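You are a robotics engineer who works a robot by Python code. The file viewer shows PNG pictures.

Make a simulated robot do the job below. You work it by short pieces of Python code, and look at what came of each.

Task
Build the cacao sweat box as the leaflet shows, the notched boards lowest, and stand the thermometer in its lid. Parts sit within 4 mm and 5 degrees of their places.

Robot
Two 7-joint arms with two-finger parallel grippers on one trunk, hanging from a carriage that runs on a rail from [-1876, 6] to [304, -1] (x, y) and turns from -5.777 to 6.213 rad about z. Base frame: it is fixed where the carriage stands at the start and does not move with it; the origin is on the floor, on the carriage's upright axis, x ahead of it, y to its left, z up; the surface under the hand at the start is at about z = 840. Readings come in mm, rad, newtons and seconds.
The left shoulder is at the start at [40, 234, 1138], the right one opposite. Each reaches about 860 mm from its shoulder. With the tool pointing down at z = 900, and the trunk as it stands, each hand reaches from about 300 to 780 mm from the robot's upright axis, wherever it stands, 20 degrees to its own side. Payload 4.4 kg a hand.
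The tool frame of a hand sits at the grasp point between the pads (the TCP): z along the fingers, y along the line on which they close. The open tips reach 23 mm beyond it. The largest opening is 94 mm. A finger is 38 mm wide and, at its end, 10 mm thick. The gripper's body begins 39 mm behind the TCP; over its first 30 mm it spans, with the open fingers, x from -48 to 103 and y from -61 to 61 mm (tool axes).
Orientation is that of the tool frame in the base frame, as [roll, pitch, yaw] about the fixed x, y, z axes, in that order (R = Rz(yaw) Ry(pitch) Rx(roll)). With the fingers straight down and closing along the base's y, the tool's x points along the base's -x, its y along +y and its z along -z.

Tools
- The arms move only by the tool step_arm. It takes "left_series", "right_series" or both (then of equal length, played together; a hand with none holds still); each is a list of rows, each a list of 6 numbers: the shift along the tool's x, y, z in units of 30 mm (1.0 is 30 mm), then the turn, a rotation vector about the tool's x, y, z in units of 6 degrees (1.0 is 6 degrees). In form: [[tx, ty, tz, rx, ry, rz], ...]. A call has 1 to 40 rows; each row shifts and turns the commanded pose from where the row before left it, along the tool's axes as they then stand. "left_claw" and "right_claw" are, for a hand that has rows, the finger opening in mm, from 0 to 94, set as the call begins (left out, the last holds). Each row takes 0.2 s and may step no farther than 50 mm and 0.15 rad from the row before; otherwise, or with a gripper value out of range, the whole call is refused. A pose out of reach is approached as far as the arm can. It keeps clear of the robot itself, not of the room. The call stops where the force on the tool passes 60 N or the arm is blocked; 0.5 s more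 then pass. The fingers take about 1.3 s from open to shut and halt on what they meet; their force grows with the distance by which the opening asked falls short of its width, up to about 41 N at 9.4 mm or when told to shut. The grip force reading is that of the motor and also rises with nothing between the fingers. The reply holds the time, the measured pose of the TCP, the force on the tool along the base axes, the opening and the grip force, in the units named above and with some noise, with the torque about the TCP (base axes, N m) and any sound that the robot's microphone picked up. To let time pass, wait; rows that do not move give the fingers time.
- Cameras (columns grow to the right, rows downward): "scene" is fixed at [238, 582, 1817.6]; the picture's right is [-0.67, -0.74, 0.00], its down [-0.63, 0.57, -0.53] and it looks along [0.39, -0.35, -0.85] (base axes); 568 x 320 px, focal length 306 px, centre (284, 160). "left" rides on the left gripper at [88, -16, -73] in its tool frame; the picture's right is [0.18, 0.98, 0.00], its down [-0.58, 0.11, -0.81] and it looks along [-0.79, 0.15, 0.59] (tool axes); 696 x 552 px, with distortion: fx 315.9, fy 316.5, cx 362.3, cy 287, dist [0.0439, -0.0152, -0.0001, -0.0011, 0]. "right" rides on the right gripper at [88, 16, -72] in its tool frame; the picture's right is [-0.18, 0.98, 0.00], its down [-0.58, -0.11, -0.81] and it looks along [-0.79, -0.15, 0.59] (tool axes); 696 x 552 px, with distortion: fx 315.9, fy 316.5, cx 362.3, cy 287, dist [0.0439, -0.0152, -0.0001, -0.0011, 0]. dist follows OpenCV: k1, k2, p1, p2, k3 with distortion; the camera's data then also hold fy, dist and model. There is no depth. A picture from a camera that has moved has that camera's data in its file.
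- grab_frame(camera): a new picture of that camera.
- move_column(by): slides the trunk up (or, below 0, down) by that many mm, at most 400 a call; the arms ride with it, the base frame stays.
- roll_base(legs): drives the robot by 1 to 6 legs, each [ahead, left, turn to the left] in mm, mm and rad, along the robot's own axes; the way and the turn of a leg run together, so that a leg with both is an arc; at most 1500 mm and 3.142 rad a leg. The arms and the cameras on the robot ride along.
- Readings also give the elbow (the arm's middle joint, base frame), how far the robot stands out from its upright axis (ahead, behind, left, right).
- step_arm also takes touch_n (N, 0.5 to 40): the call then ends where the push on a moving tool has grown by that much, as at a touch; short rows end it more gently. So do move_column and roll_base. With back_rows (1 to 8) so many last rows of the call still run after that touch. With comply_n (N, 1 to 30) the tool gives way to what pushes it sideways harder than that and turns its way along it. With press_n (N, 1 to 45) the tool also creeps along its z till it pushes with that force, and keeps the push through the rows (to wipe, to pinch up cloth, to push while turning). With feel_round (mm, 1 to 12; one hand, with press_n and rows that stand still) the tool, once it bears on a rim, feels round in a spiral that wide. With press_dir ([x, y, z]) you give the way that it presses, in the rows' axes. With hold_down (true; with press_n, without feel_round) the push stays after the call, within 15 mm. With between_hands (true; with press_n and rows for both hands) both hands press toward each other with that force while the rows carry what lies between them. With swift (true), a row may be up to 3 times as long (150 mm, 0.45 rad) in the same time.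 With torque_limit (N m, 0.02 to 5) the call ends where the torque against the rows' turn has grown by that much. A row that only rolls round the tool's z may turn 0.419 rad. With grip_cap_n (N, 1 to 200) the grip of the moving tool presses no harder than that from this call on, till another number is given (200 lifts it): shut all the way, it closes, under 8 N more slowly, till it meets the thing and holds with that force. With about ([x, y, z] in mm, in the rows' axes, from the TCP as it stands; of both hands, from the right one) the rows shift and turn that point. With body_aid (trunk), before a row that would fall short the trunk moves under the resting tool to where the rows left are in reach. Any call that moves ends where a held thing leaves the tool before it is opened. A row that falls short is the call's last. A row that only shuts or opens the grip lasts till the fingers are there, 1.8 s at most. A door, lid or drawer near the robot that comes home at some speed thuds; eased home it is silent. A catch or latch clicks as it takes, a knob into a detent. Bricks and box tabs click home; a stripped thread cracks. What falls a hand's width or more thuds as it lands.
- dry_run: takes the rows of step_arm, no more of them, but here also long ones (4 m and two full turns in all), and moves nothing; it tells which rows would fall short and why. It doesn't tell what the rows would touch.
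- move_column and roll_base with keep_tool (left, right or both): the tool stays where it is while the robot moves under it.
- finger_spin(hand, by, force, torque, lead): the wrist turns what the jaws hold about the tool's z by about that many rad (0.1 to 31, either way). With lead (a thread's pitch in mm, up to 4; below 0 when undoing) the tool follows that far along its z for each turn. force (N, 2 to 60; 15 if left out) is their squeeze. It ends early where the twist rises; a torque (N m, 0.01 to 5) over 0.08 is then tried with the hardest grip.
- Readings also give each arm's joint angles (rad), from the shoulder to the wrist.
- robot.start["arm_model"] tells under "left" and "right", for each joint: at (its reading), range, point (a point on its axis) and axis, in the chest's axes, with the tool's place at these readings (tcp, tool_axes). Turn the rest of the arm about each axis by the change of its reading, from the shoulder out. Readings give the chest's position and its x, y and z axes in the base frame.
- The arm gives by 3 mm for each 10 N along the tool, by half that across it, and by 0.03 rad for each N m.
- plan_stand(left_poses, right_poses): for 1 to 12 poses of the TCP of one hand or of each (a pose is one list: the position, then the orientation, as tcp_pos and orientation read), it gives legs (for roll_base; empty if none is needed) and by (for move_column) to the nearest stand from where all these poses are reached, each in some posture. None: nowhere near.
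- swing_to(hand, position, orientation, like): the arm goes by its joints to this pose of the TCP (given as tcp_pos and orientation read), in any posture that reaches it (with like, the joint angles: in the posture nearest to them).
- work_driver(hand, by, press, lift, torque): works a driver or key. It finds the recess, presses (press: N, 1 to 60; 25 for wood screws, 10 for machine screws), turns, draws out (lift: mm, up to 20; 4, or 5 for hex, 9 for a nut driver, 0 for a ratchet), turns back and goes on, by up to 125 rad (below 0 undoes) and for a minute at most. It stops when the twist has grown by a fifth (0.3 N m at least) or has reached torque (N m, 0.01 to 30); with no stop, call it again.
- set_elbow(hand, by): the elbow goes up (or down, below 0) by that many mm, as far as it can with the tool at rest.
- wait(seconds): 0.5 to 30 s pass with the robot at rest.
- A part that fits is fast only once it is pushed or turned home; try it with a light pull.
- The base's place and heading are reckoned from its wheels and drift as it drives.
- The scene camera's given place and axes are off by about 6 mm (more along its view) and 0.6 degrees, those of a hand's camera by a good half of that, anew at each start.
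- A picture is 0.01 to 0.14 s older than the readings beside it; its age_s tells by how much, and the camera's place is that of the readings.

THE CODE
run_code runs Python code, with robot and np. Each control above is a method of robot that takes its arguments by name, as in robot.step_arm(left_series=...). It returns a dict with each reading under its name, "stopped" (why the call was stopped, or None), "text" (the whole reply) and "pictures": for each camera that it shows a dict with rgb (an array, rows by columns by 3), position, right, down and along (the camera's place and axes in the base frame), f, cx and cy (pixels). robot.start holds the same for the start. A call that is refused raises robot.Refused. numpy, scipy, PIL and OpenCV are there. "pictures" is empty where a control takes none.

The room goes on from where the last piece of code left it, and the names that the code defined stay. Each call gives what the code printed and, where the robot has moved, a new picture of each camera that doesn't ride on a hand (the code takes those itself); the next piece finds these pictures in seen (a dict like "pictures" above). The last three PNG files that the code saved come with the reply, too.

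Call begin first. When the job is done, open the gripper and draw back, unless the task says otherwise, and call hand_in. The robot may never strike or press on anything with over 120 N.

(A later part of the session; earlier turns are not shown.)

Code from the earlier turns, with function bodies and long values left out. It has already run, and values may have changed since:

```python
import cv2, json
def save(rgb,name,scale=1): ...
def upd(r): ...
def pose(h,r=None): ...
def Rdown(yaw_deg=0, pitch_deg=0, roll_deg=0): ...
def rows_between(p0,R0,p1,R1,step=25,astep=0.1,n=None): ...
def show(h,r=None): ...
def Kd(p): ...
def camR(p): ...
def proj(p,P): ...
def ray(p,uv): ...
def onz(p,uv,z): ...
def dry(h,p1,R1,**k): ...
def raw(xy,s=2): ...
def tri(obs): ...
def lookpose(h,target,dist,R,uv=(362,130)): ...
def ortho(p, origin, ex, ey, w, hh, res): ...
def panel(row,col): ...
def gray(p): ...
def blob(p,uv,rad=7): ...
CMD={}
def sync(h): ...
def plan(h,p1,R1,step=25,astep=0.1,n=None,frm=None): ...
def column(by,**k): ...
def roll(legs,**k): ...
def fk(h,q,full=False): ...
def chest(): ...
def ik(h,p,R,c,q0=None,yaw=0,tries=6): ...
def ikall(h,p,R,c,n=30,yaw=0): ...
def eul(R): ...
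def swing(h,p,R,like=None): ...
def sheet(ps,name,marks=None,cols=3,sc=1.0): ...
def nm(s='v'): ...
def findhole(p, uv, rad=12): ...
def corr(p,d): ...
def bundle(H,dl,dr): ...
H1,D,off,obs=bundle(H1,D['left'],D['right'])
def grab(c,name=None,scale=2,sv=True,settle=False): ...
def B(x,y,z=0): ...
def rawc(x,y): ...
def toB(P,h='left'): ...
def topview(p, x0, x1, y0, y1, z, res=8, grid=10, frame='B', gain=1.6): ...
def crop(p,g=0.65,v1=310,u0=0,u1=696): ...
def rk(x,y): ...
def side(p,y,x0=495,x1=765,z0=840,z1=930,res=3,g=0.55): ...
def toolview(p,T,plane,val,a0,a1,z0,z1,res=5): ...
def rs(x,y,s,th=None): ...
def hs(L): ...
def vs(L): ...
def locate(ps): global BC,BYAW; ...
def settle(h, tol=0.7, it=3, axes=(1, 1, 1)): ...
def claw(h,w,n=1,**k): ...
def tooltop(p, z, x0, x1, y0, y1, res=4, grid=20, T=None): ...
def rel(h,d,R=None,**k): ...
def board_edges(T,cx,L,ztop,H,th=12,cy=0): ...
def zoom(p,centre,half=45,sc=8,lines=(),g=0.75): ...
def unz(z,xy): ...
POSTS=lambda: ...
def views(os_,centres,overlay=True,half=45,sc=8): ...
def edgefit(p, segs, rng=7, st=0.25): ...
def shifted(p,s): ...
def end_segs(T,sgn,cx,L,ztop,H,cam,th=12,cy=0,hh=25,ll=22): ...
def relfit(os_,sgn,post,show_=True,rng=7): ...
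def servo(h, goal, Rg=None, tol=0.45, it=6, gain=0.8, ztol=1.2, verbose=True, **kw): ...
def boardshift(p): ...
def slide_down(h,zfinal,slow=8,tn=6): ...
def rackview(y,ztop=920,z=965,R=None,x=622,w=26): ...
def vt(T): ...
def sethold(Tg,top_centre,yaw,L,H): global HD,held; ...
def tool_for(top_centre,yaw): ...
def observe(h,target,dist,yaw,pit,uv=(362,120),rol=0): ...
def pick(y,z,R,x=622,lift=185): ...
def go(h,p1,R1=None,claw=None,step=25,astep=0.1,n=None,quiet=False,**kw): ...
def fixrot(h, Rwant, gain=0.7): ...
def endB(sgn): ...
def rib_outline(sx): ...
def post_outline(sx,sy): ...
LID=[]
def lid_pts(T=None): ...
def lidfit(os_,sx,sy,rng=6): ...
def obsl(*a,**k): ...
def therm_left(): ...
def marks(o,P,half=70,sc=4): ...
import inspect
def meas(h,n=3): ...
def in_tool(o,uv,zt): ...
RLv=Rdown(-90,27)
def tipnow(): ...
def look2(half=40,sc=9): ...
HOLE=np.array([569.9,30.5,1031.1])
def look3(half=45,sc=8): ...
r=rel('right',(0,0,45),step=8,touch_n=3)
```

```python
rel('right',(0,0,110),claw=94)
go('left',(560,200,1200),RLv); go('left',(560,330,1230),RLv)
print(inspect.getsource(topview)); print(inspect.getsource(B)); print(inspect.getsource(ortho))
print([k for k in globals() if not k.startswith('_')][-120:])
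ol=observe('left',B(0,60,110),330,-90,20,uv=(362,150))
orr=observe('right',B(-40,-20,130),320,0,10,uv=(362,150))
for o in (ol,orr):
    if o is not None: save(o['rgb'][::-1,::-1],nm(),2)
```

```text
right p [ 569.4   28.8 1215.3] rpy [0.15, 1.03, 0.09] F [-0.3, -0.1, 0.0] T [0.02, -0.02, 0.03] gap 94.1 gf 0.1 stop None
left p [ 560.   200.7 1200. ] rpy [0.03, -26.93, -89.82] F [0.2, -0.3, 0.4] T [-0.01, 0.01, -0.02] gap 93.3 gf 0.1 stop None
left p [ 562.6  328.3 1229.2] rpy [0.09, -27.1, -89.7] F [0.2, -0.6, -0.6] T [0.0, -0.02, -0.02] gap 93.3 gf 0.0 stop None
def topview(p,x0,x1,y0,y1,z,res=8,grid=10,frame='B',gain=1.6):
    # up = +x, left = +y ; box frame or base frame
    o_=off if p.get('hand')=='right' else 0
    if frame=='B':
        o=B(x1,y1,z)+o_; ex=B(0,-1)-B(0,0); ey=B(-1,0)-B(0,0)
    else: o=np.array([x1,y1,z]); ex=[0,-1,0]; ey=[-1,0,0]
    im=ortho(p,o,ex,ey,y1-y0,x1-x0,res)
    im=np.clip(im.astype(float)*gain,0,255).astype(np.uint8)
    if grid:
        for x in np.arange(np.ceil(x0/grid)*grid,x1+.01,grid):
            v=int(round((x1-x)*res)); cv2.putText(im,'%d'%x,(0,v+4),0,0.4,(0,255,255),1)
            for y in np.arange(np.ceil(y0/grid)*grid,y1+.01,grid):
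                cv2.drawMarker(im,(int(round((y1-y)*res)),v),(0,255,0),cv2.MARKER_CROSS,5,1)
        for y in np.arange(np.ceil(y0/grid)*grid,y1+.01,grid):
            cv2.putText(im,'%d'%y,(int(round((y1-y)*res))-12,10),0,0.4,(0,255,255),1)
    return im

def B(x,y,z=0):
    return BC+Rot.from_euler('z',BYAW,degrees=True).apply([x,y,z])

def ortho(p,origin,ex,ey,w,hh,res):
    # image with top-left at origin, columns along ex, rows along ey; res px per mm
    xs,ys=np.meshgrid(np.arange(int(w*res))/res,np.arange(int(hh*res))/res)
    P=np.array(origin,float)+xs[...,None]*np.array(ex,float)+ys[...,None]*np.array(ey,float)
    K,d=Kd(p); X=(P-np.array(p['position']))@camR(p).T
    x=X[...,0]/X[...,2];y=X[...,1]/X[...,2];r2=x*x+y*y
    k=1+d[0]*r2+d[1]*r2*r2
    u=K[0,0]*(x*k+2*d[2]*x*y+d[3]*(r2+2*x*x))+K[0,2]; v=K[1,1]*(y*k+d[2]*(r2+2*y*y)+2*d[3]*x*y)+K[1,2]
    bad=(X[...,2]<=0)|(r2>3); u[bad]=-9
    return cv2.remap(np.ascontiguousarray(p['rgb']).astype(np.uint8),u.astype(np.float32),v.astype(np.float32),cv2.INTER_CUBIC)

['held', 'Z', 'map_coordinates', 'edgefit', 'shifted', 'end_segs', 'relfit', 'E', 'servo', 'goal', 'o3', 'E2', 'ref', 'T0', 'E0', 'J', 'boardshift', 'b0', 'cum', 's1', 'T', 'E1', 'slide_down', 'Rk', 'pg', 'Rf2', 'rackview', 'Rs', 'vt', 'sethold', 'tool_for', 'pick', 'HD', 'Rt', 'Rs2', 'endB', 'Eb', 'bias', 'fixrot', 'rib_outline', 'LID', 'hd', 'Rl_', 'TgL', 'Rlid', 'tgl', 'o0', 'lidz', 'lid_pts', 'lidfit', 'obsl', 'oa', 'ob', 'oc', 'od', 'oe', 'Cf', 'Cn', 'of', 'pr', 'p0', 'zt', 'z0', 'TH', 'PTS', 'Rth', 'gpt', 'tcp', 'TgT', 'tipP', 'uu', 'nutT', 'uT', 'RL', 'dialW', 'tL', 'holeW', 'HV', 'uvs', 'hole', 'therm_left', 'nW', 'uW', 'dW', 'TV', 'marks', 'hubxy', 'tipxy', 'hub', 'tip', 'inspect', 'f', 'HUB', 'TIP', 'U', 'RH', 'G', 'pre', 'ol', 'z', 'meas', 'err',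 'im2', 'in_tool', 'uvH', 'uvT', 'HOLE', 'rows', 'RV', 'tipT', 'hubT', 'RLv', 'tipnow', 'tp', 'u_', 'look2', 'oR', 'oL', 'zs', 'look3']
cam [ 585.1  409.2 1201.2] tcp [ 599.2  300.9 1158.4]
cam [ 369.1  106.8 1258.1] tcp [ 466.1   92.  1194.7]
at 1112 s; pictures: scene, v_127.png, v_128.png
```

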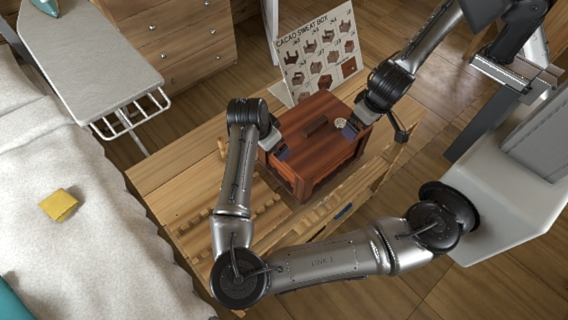

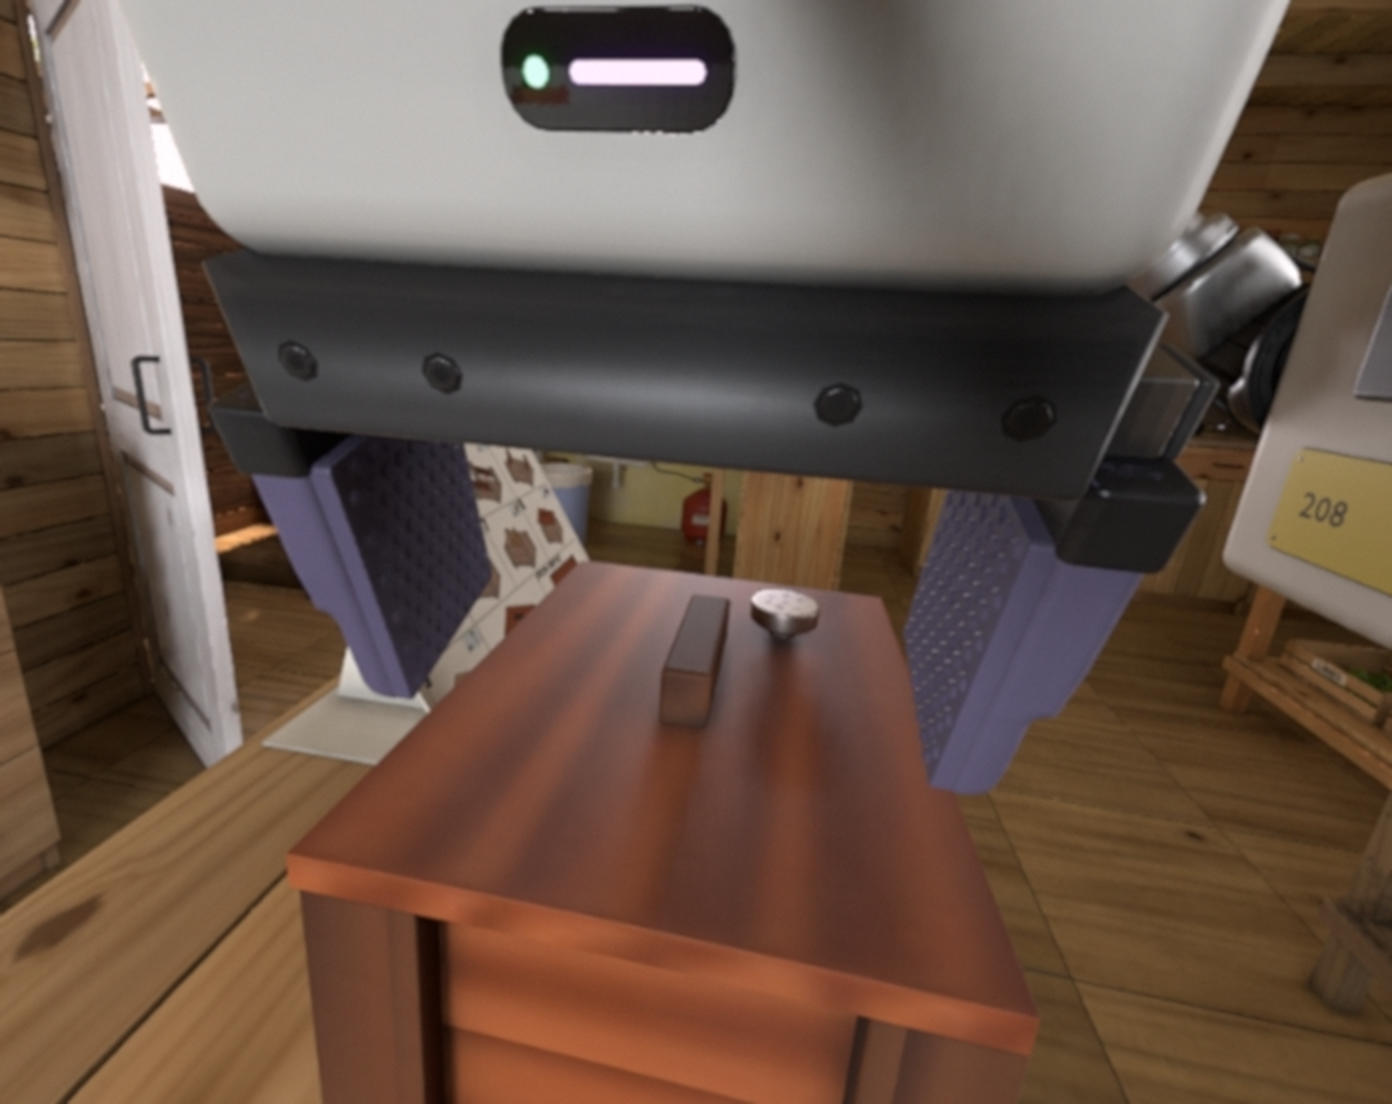

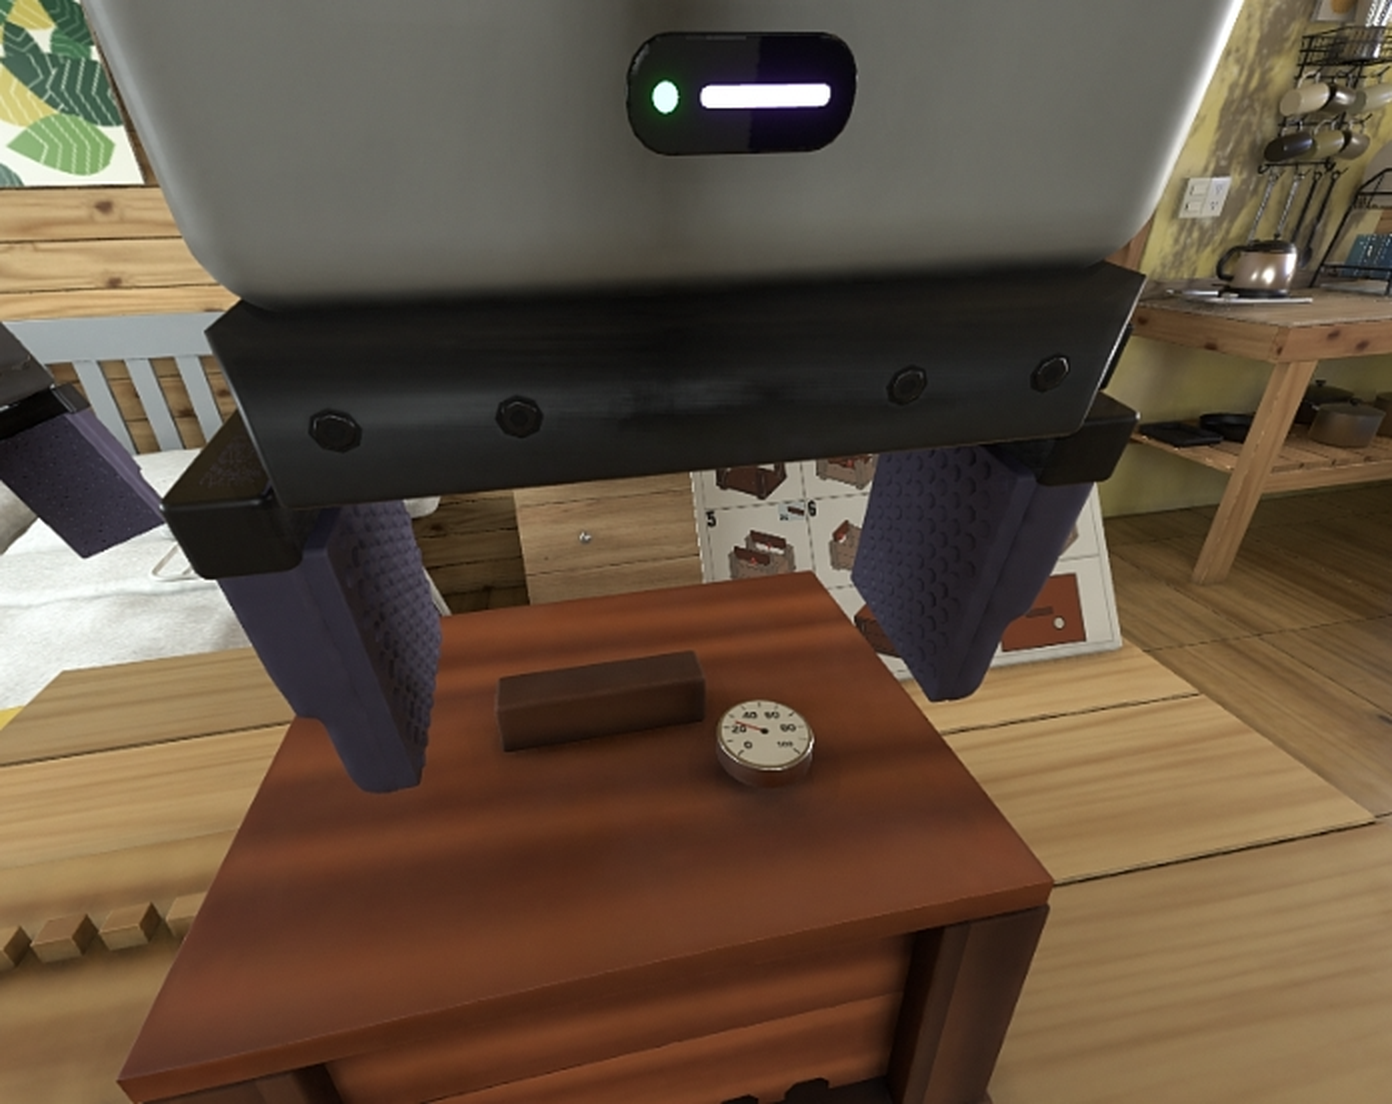

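```python
print(LID); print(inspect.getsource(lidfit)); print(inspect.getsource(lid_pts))
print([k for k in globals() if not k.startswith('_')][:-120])
def face(o,axis,val,a0,a1,z0,z1,res=10,gain=1.8):
    o_=off if o.get('hand')=='right' else 0
    if axis=='y':  # plane y=val, columns from x=a0 to a1
        org=B(a0,val,z1); ex=(B(a1,val)-B(a0,val))/abs(a1-a0)
    else:
        org=B(val,a0,z1); ex=(B(val,a1)-B(val,a0))/abs(a1-a0)
    im=ortho(o,org+o_,ex,[0,0,-1],abs(a1-a0),z1-z0,res)
    im=(np.clip(im/255.*gain,0,1)**0.8*255).astype(np.uint8)
    s=np.sign(a1-a0)
    for a in range(int(np.ceil(min(a0,a1)/5)*5),int(max(a0,a1))+1,5):
        u=int(round((a-a0)*s*res)); cv2.putText(im,'%d'%a,(u-14,10),0,0.35,(0,255,255),1)
        for z_ in range(int(np.ceil(z0/5)*5),int(z1)+1,5):
            cv2.drawMarker(im,(u,int(round((z1-z_)*res))),(0,255,0),cv2.MARKER_CROSS,5,1)
    for z_ in range(int(np.ceil(z0/5)*5),int(z1)+1,5): cv2.putText(im,'%d'%z_,(0,int(round((z1-z_)*res))+4),0,0.35,(0,255,255),1)
    return im
def raw2(x,y): return np.array([695-(x+0.5)/2+0.5,551-(y+0.5)/2+0.5])
for nme,o,pts in (('L',ol,[(288,854),(1037,1020)]),('R',orr,[(118,1080),(1054,882),(812,571)])):
    for xy in pts:
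        P=onz(o,raw2(*xy),1031.1-0.3*(nme=='L')*-1); print(nme,xy,toB(np.ravel(P),o['hand']))
```

```text
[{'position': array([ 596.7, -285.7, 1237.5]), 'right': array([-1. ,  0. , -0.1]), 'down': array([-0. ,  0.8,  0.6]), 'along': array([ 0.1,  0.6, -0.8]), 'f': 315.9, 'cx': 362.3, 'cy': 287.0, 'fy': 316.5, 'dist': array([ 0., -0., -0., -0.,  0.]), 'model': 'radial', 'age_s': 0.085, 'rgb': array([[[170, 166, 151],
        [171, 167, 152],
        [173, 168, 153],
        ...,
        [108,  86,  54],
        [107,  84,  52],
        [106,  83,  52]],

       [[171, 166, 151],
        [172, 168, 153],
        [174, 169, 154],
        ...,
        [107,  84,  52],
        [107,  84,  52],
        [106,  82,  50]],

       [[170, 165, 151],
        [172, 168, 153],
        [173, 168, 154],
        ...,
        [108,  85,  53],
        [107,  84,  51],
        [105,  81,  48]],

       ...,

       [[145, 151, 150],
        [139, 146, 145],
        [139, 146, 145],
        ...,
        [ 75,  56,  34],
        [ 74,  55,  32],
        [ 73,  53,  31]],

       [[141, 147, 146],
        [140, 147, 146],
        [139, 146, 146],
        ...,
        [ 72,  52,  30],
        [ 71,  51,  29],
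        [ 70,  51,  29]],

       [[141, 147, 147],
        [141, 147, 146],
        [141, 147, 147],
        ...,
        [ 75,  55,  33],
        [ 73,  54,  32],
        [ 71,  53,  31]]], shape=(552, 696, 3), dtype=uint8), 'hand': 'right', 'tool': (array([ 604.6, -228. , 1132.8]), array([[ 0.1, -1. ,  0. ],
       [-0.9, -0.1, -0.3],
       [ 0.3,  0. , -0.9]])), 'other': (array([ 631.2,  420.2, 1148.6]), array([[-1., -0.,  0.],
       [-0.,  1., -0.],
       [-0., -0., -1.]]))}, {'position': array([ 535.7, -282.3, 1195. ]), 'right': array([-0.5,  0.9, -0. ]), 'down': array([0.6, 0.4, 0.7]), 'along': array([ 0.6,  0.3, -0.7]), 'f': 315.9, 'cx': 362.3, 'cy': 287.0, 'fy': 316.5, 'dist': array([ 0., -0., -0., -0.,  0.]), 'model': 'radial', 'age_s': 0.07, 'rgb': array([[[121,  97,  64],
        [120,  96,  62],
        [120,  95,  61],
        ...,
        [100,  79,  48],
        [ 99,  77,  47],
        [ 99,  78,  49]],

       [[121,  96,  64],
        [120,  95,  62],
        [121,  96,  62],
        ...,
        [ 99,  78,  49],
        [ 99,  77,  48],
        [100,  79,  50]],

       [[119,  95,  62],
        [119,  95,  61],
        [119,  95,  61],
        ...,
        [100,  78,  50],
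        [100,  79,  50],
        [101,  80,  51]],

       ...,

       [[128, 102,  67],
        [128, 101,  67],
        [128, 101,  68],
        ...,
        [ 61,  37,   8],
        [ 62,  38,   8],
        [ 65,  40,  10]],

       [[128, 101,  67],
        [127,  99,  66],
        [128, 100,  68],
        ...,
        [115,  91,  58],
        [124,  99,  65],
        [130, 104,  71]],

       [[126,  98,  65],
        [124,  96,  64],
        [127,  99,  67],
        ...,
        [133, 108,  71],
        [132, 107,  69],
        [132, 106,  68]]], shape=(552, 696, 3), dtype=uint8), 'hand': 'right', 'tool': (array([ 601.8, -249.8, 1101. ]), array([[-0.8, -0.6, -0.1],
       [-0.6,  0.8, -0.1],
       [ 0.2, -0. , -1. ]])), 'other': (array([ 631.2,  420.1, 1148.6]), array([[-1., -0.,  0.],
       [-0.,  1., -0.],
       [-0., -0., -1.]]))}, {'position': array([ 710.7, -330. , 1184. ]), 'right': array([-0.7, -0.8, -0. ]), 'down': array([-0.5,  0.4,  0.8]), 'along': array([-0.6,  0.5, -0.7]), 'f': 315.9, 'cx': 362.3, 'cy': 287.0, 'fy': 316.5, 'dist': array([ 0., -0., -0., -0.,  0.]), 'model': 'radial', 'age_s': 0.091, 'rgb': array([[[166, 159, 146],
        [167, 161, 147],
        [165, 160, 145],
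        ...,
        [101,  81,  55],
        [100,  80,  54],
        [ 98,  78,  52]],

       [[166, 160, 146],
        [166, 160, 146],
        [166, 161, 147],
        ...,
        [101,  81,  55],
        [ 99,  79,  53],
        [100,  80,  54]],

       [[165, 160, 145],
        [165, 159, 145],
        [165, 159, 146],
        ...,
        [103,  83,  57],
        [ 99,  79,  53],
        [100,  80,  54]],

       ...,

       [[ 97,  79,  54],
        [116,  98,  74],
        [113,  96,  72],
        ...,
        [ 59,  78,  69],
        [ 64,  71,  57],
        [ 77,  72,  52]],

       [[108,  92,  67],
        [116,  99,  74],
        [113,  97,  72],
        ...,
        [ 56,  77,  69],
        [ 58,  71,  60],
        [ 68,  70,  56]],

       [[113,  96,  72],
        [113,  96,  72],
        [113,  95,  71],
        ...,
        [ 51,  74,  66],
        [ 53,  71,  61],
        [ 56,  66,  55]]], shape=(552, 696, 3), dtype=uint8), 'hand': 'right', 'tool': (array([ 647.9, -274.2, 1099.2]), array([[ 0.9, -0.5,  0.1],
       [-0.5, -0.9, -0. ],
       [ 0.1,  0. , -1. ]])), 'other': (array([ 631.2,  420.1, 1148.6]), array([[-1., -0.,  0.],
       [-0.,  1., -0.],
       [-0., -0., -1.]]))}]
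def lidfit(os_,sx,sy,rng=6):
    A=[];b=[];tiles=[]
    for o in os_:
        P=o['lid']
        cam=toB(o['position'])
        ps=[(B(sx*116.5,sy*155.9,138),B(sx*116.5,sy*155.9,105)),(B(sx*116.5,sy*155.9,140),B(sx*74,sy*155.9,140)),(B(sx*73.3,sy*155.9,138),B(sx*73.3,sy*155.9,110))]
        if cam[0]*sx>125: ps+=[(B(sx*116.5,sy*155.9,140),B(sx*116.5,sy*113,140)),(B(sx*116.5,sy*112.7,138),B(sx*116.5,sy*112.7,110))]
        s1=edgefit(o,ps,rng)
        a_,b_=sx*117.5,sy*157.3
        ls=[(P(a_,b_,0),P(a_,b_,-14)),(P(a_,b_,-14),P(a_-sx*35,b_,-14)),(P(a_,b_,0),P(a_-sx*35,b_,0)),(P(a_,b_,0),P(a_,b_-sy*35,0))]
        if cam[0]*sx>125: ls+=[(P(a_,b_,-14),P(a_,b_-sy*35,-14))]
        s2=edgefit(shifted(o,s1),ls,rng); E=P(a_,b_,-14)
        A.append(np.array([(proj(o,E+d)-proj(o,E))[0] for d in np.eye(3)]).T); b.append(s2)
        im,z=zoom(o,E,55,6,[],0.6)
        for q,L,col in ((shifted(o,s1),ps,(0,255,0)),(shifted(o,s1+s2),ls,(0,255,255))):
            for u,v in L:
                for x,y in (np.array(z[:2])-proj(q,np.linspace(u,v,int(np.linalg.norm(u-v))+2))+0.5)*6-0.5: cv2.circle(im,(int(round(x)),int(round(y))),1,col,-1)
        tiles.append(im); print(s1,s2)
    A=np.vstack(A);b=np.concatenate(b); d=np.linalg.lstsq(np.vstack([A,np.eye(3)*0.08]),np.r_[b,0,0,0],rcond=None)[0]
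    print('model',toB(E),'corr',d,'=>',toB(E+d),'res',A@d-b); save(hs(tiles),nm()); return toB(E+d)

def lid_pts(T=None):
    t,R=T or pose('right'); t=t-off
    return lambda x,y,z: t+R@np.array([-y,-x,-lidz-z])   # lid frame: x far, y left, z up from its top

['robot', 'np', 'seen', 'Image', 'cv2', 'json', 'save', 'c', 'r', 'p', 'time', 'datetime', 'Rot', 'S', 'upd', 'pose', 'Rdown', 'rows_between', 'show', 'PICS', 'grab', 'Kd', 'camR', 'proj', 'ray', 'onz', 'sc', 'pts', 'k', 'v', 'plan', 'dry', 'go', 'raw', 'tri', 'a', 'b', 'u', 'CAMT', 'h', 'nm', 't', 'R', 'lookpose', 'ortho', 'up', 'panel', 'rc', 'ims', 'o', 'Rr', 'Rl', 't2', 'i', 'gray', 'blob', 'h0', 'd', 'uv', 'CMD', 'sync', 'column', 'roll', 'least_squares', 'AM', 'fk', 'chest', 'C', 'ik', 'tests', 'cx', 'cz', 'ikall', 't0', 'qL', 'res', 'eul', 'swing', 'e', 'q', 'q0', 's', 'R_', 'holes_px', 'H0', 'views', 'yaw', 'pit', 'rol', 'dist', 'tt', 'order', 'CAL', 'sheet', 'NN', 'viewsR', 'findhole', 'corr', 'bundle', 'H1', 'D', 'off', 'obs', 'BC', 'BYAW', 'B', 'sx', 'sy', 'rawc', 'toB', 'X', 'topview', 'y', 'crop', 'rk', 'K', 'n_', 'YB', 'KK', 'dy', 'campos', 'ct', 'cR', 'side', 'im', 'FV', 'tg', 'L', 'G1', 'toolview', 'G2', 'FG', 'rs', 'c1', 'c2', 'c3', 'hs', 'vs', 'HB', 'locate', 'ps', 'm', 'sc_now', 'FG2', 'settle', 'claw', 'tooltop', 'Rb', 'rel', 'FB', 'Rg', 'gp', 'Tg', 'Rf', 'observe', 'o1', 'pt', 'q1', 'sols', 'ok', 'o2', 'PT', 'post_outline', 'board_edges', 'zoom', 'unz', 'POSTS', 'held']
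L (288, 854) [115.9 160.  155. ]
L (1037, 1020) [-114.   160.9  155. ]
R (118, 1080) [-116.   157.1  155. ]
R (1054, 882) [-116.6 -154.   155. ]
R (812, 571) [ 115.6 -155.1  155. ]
at 1112 s; pictures: none, as the robot has not moved
```

```python
go('right',(520,-60,1220),Rdown(0,10),quiet=True)
c1=observe('left',B(112,157,140),200,-90,33,uv=(362,130))
c2=observe('left',B(-112,157,140),200,-90,33,uv=(362,130))
go('left',(560,400,1200),RLv,quiet=True)
c3=observe('right',B(-117,-152,140),200,0,25,uv=(362,130))
ims=[]
if c1 is not None: ims.append(face(c1,'y',156.5,135,95,115,165))
if c2 is not None: ims.append(face(c2,'y',156.5,-95,-135,115,165))
if c3 is not None: ims.append(face(c3,'x',-117,-135,-175,115,165))
save(hs(ims),nm(),1.3)
```

```text
cam [ 710.1  426.8 1120. ] tcp [ 725.2  312.4 1101.9]
cam [ 484.2  427.  1118.2] tcp [ 501.2  313.5 1101.9]
[ 447.1  -52.4 1110.1] right hand would fall short: row 6 (row 6: joint 4 at its end (1 is at the shoulder); short by 15.0 mm and 0.035 rad; the last pose is in reach with the trunk moved by -50.0 mm; with body_aid the robot looks for a place from which the rows are in reach)
at 1120 s; pictures: scene, v_129.png
```

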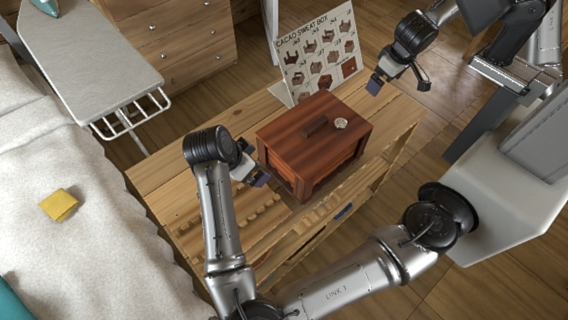

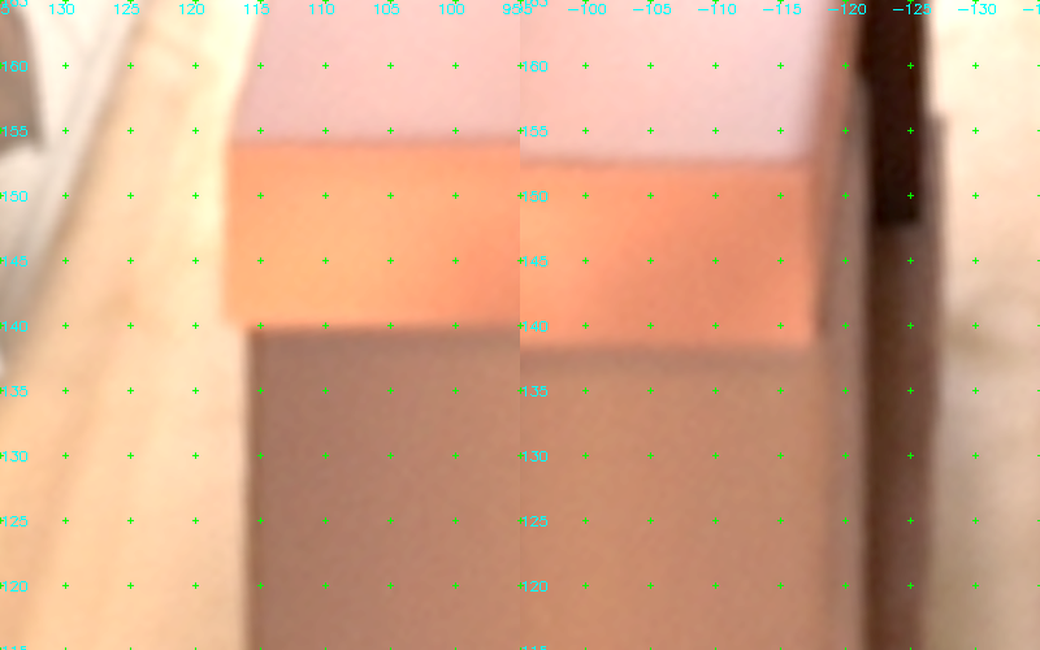

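```python
c3=observe('right',B(-117,-152,140),230,0,5,uv=(362,130))
go('right',(540,-130,1200),Rdown(60,15),quiet=True)
c4=observe('right',B(-112,-157,140),200,90,30,uv=(362,130))
c5=observe('right',B(100,-157,140),200,90,30,uv=(362,130))
ims=[]
if c3 is not None: ims.append(face(c3,'x',-117,-135,-175,115,165,gain=1.4))
if c4 is not None: ims.append(face(c4,'y',-156.5,-135,-95,115,165,gain=1.4))
if c5 is not None: ims.append(face(c5,'y',-156.5,95,135,115,165,gain=1.4))
save(hs(ims),nm(),1.3)
save(hs([crop(c,0.8) for c in (c3,c4) if c is not None]),nm(),1.2)
```

```text
cam [ 373.4  -30.1 1214.9] tcp [ 466.3  -49.9 1146.5]
cam [ 486.3 -229.4 1129.1] tcp [ 500.  -114.8 1105.5]
cam [ 699.2 -233.8 1129.1] tcp [ 712.  -115.9 1105.5]
at 1129 s; pictures: scene, v_130.png, v_131.png
```

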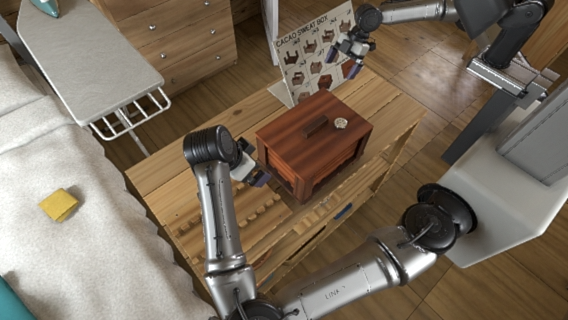

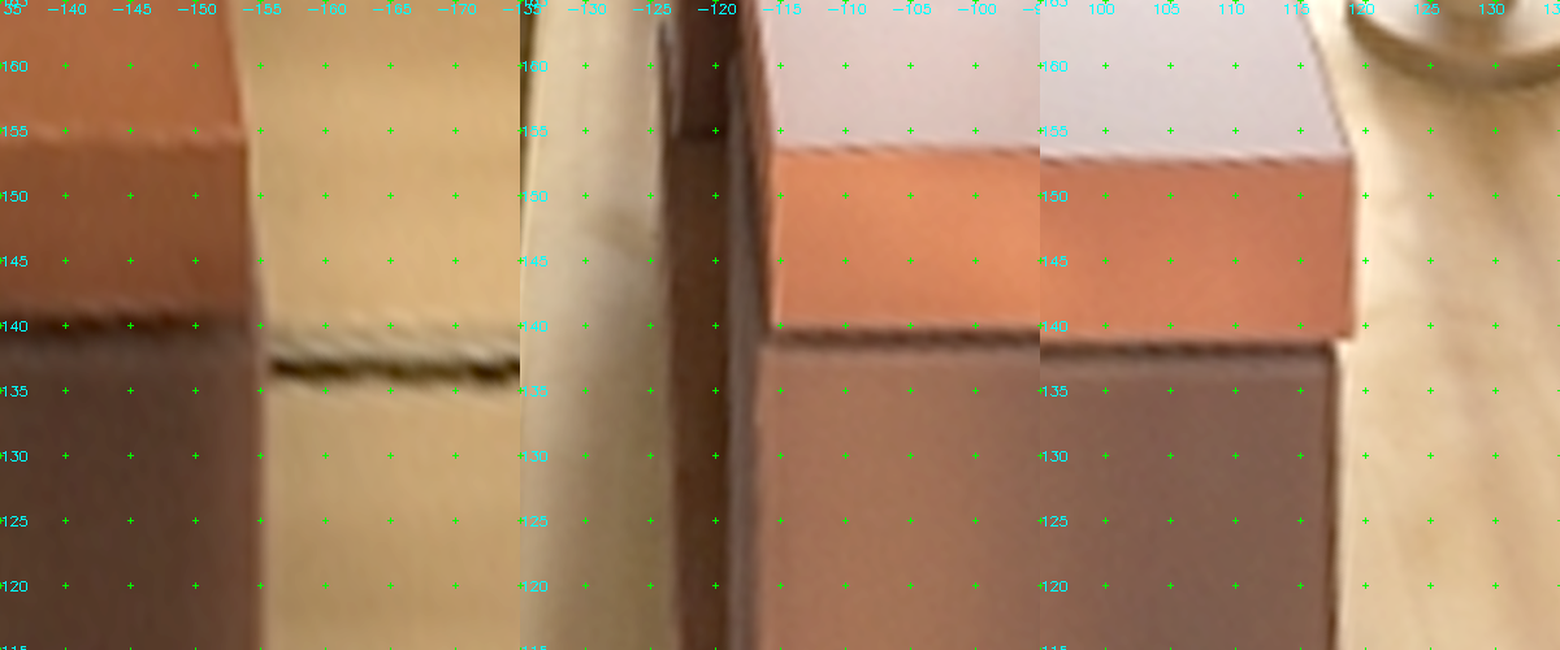

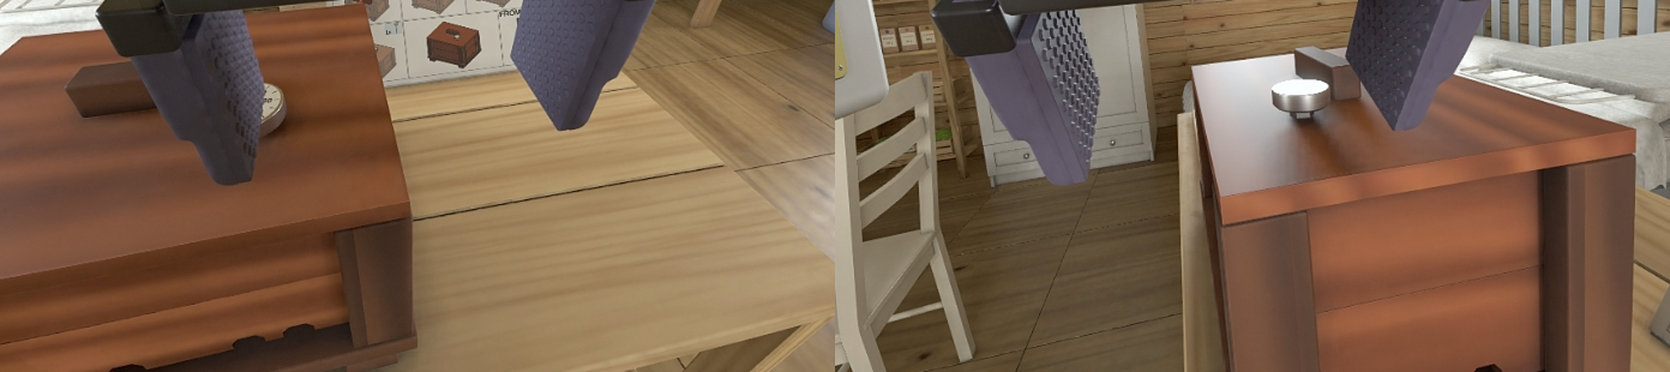

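```python
go('right',(600,-150,1180),Rdown(90,30),quiet=True)
d1=observe('right',HOLE+[0,0,12],230,90,40,uv=(362,200))
go('right',(560,-200,1230),Rdown(60,15),quiet=True)
go('left',(540,330,1200),Rdown(-45,12),quiet=True)
c6=observe('left',B(-117,152,140),230,0,5,uv=(362,130))
ims=[]
if c6 is not None: ims.append(face(c6,'x',-117,175,135,115,165,gain=1.4))
if d1 is not None:
    hb=toB(HOLE-off,'left'); print(hb)
    ims.append(face(d1,'y',hb[1],hb[0]-35,hb[0]+35,145,195,gain=1.0))
save(hs(ims),nm(),1.4)
```

```text
cam [ 547.5 -198.  1095.9] tcp [ 559.8  -80.8 1091. ]
cam [ 378.5  230.6 1213.6] tcp [ 470.7  247.3 1144.4]
[-44.4 -67.9 155. ]
at 1140 s; pictures: scene, v_132.png
```

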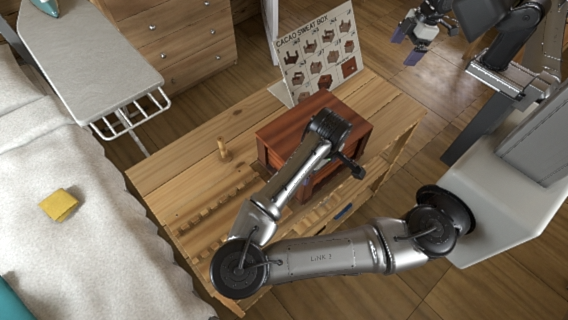

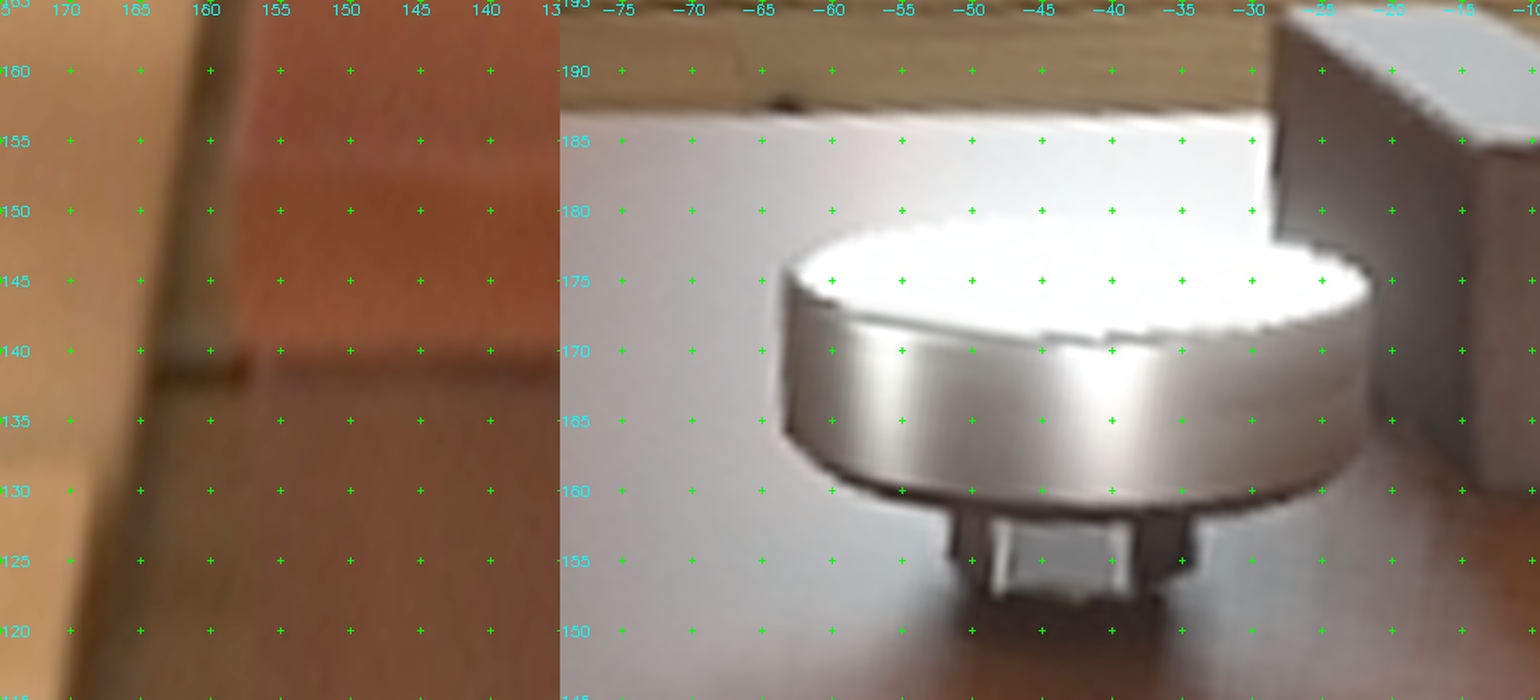

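```python
go('left',(490,330,1230),Rdown(-10,8),quiet=True)
go('left',(500,470,1240),Rdown(-30,10),claw=94)
go('right',(520,-260,1250),Rdown(50,15),claw=94,grip_cap_n=200)
upd(robot.wait(seconds=3))
sc1=grab('scene')
s0=robot.start['pictures']['scene']['rgb']
save(vs([np.asarray(s0),np.asarray(sc1['rgb'])]),nm(),2.4)
oRf=grab('right'); oLf=grab('left')
save(hs([oLf['rgb'][::-1,::-1],oRf['rgb'][::-1,::-1]]),nm(),1.2)
show('left');show('right')
```

```text
left p [ 502.4  470.1 1241.7] rpy [-0.15, -9.97, -29.71] F [-0.5, 0.3, 0.8] T [-0.02, -0.02, -0.01] gap 93.3 gf 0.1 stop None
right p [ 523.4 -259.4 1249.6] rpy [0.03, -15.18, 49.82] F [0.1, 0.6, 0.7] T [0.01, -0.01, 0.02] gap 94.1 gf 0.1 stop None
left p [ 502.3  470.4 1241.9] rpy [-0.03, -9.85, -29.6] F [0.6, 0.2, 0.4] T [-0.02, 0.02, -0.03] gap 93.3 gf 0.1 stop None
right p [ 523.8 -259.  1249.5] rpy [0.03, -15.07, 49.82] F [-0.1, -0.2, 0.3] T [0.01, 0.0, -0.03] gap 94.1 gf 0.0 stop None
at 1147 s; pictures: scene, v_133.png, v_134.png
```

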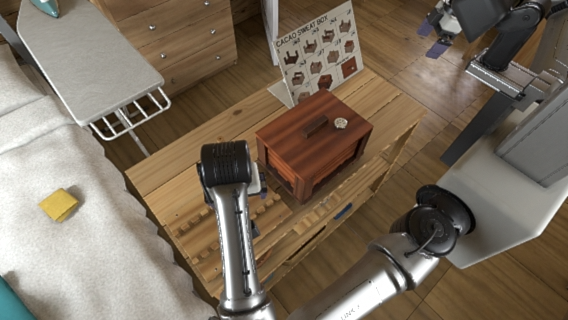

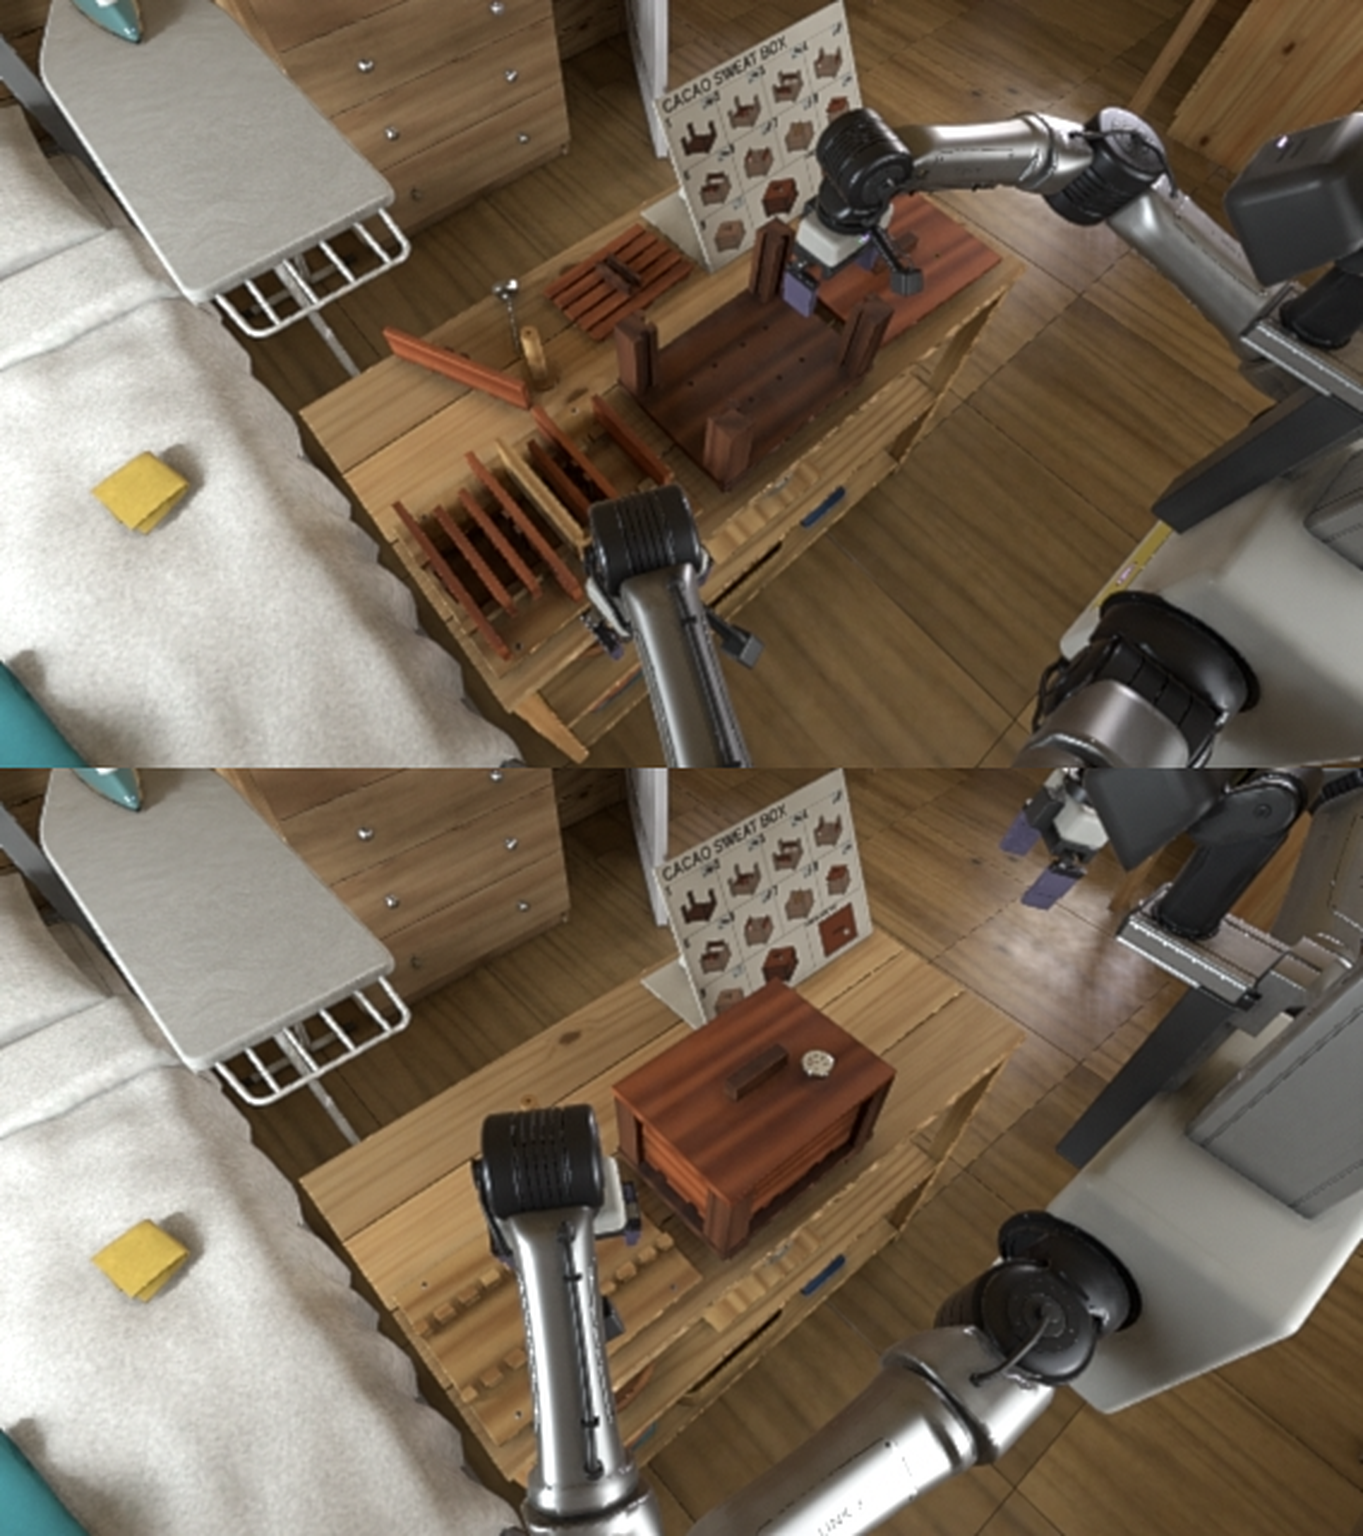

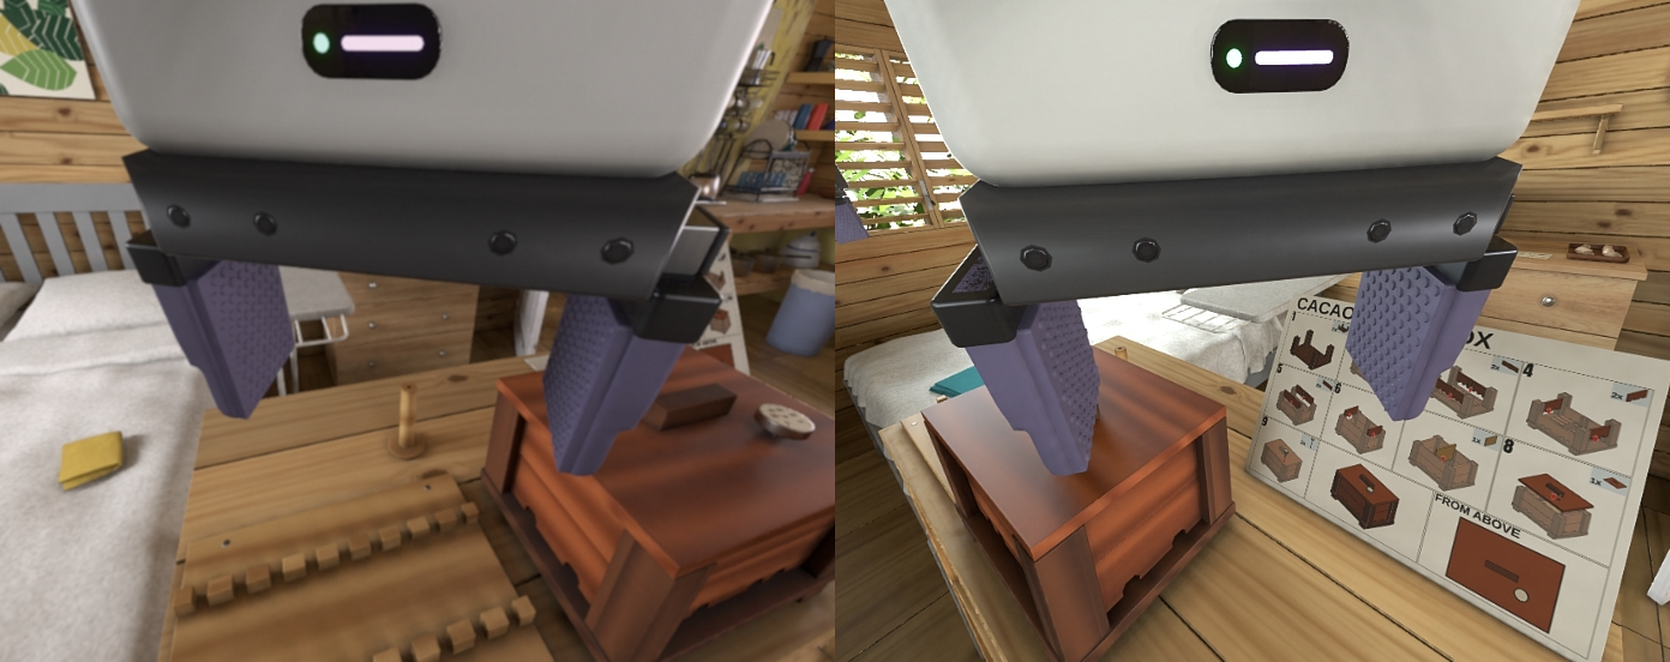

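Request:
hand_in()

```text
Handed in.
```

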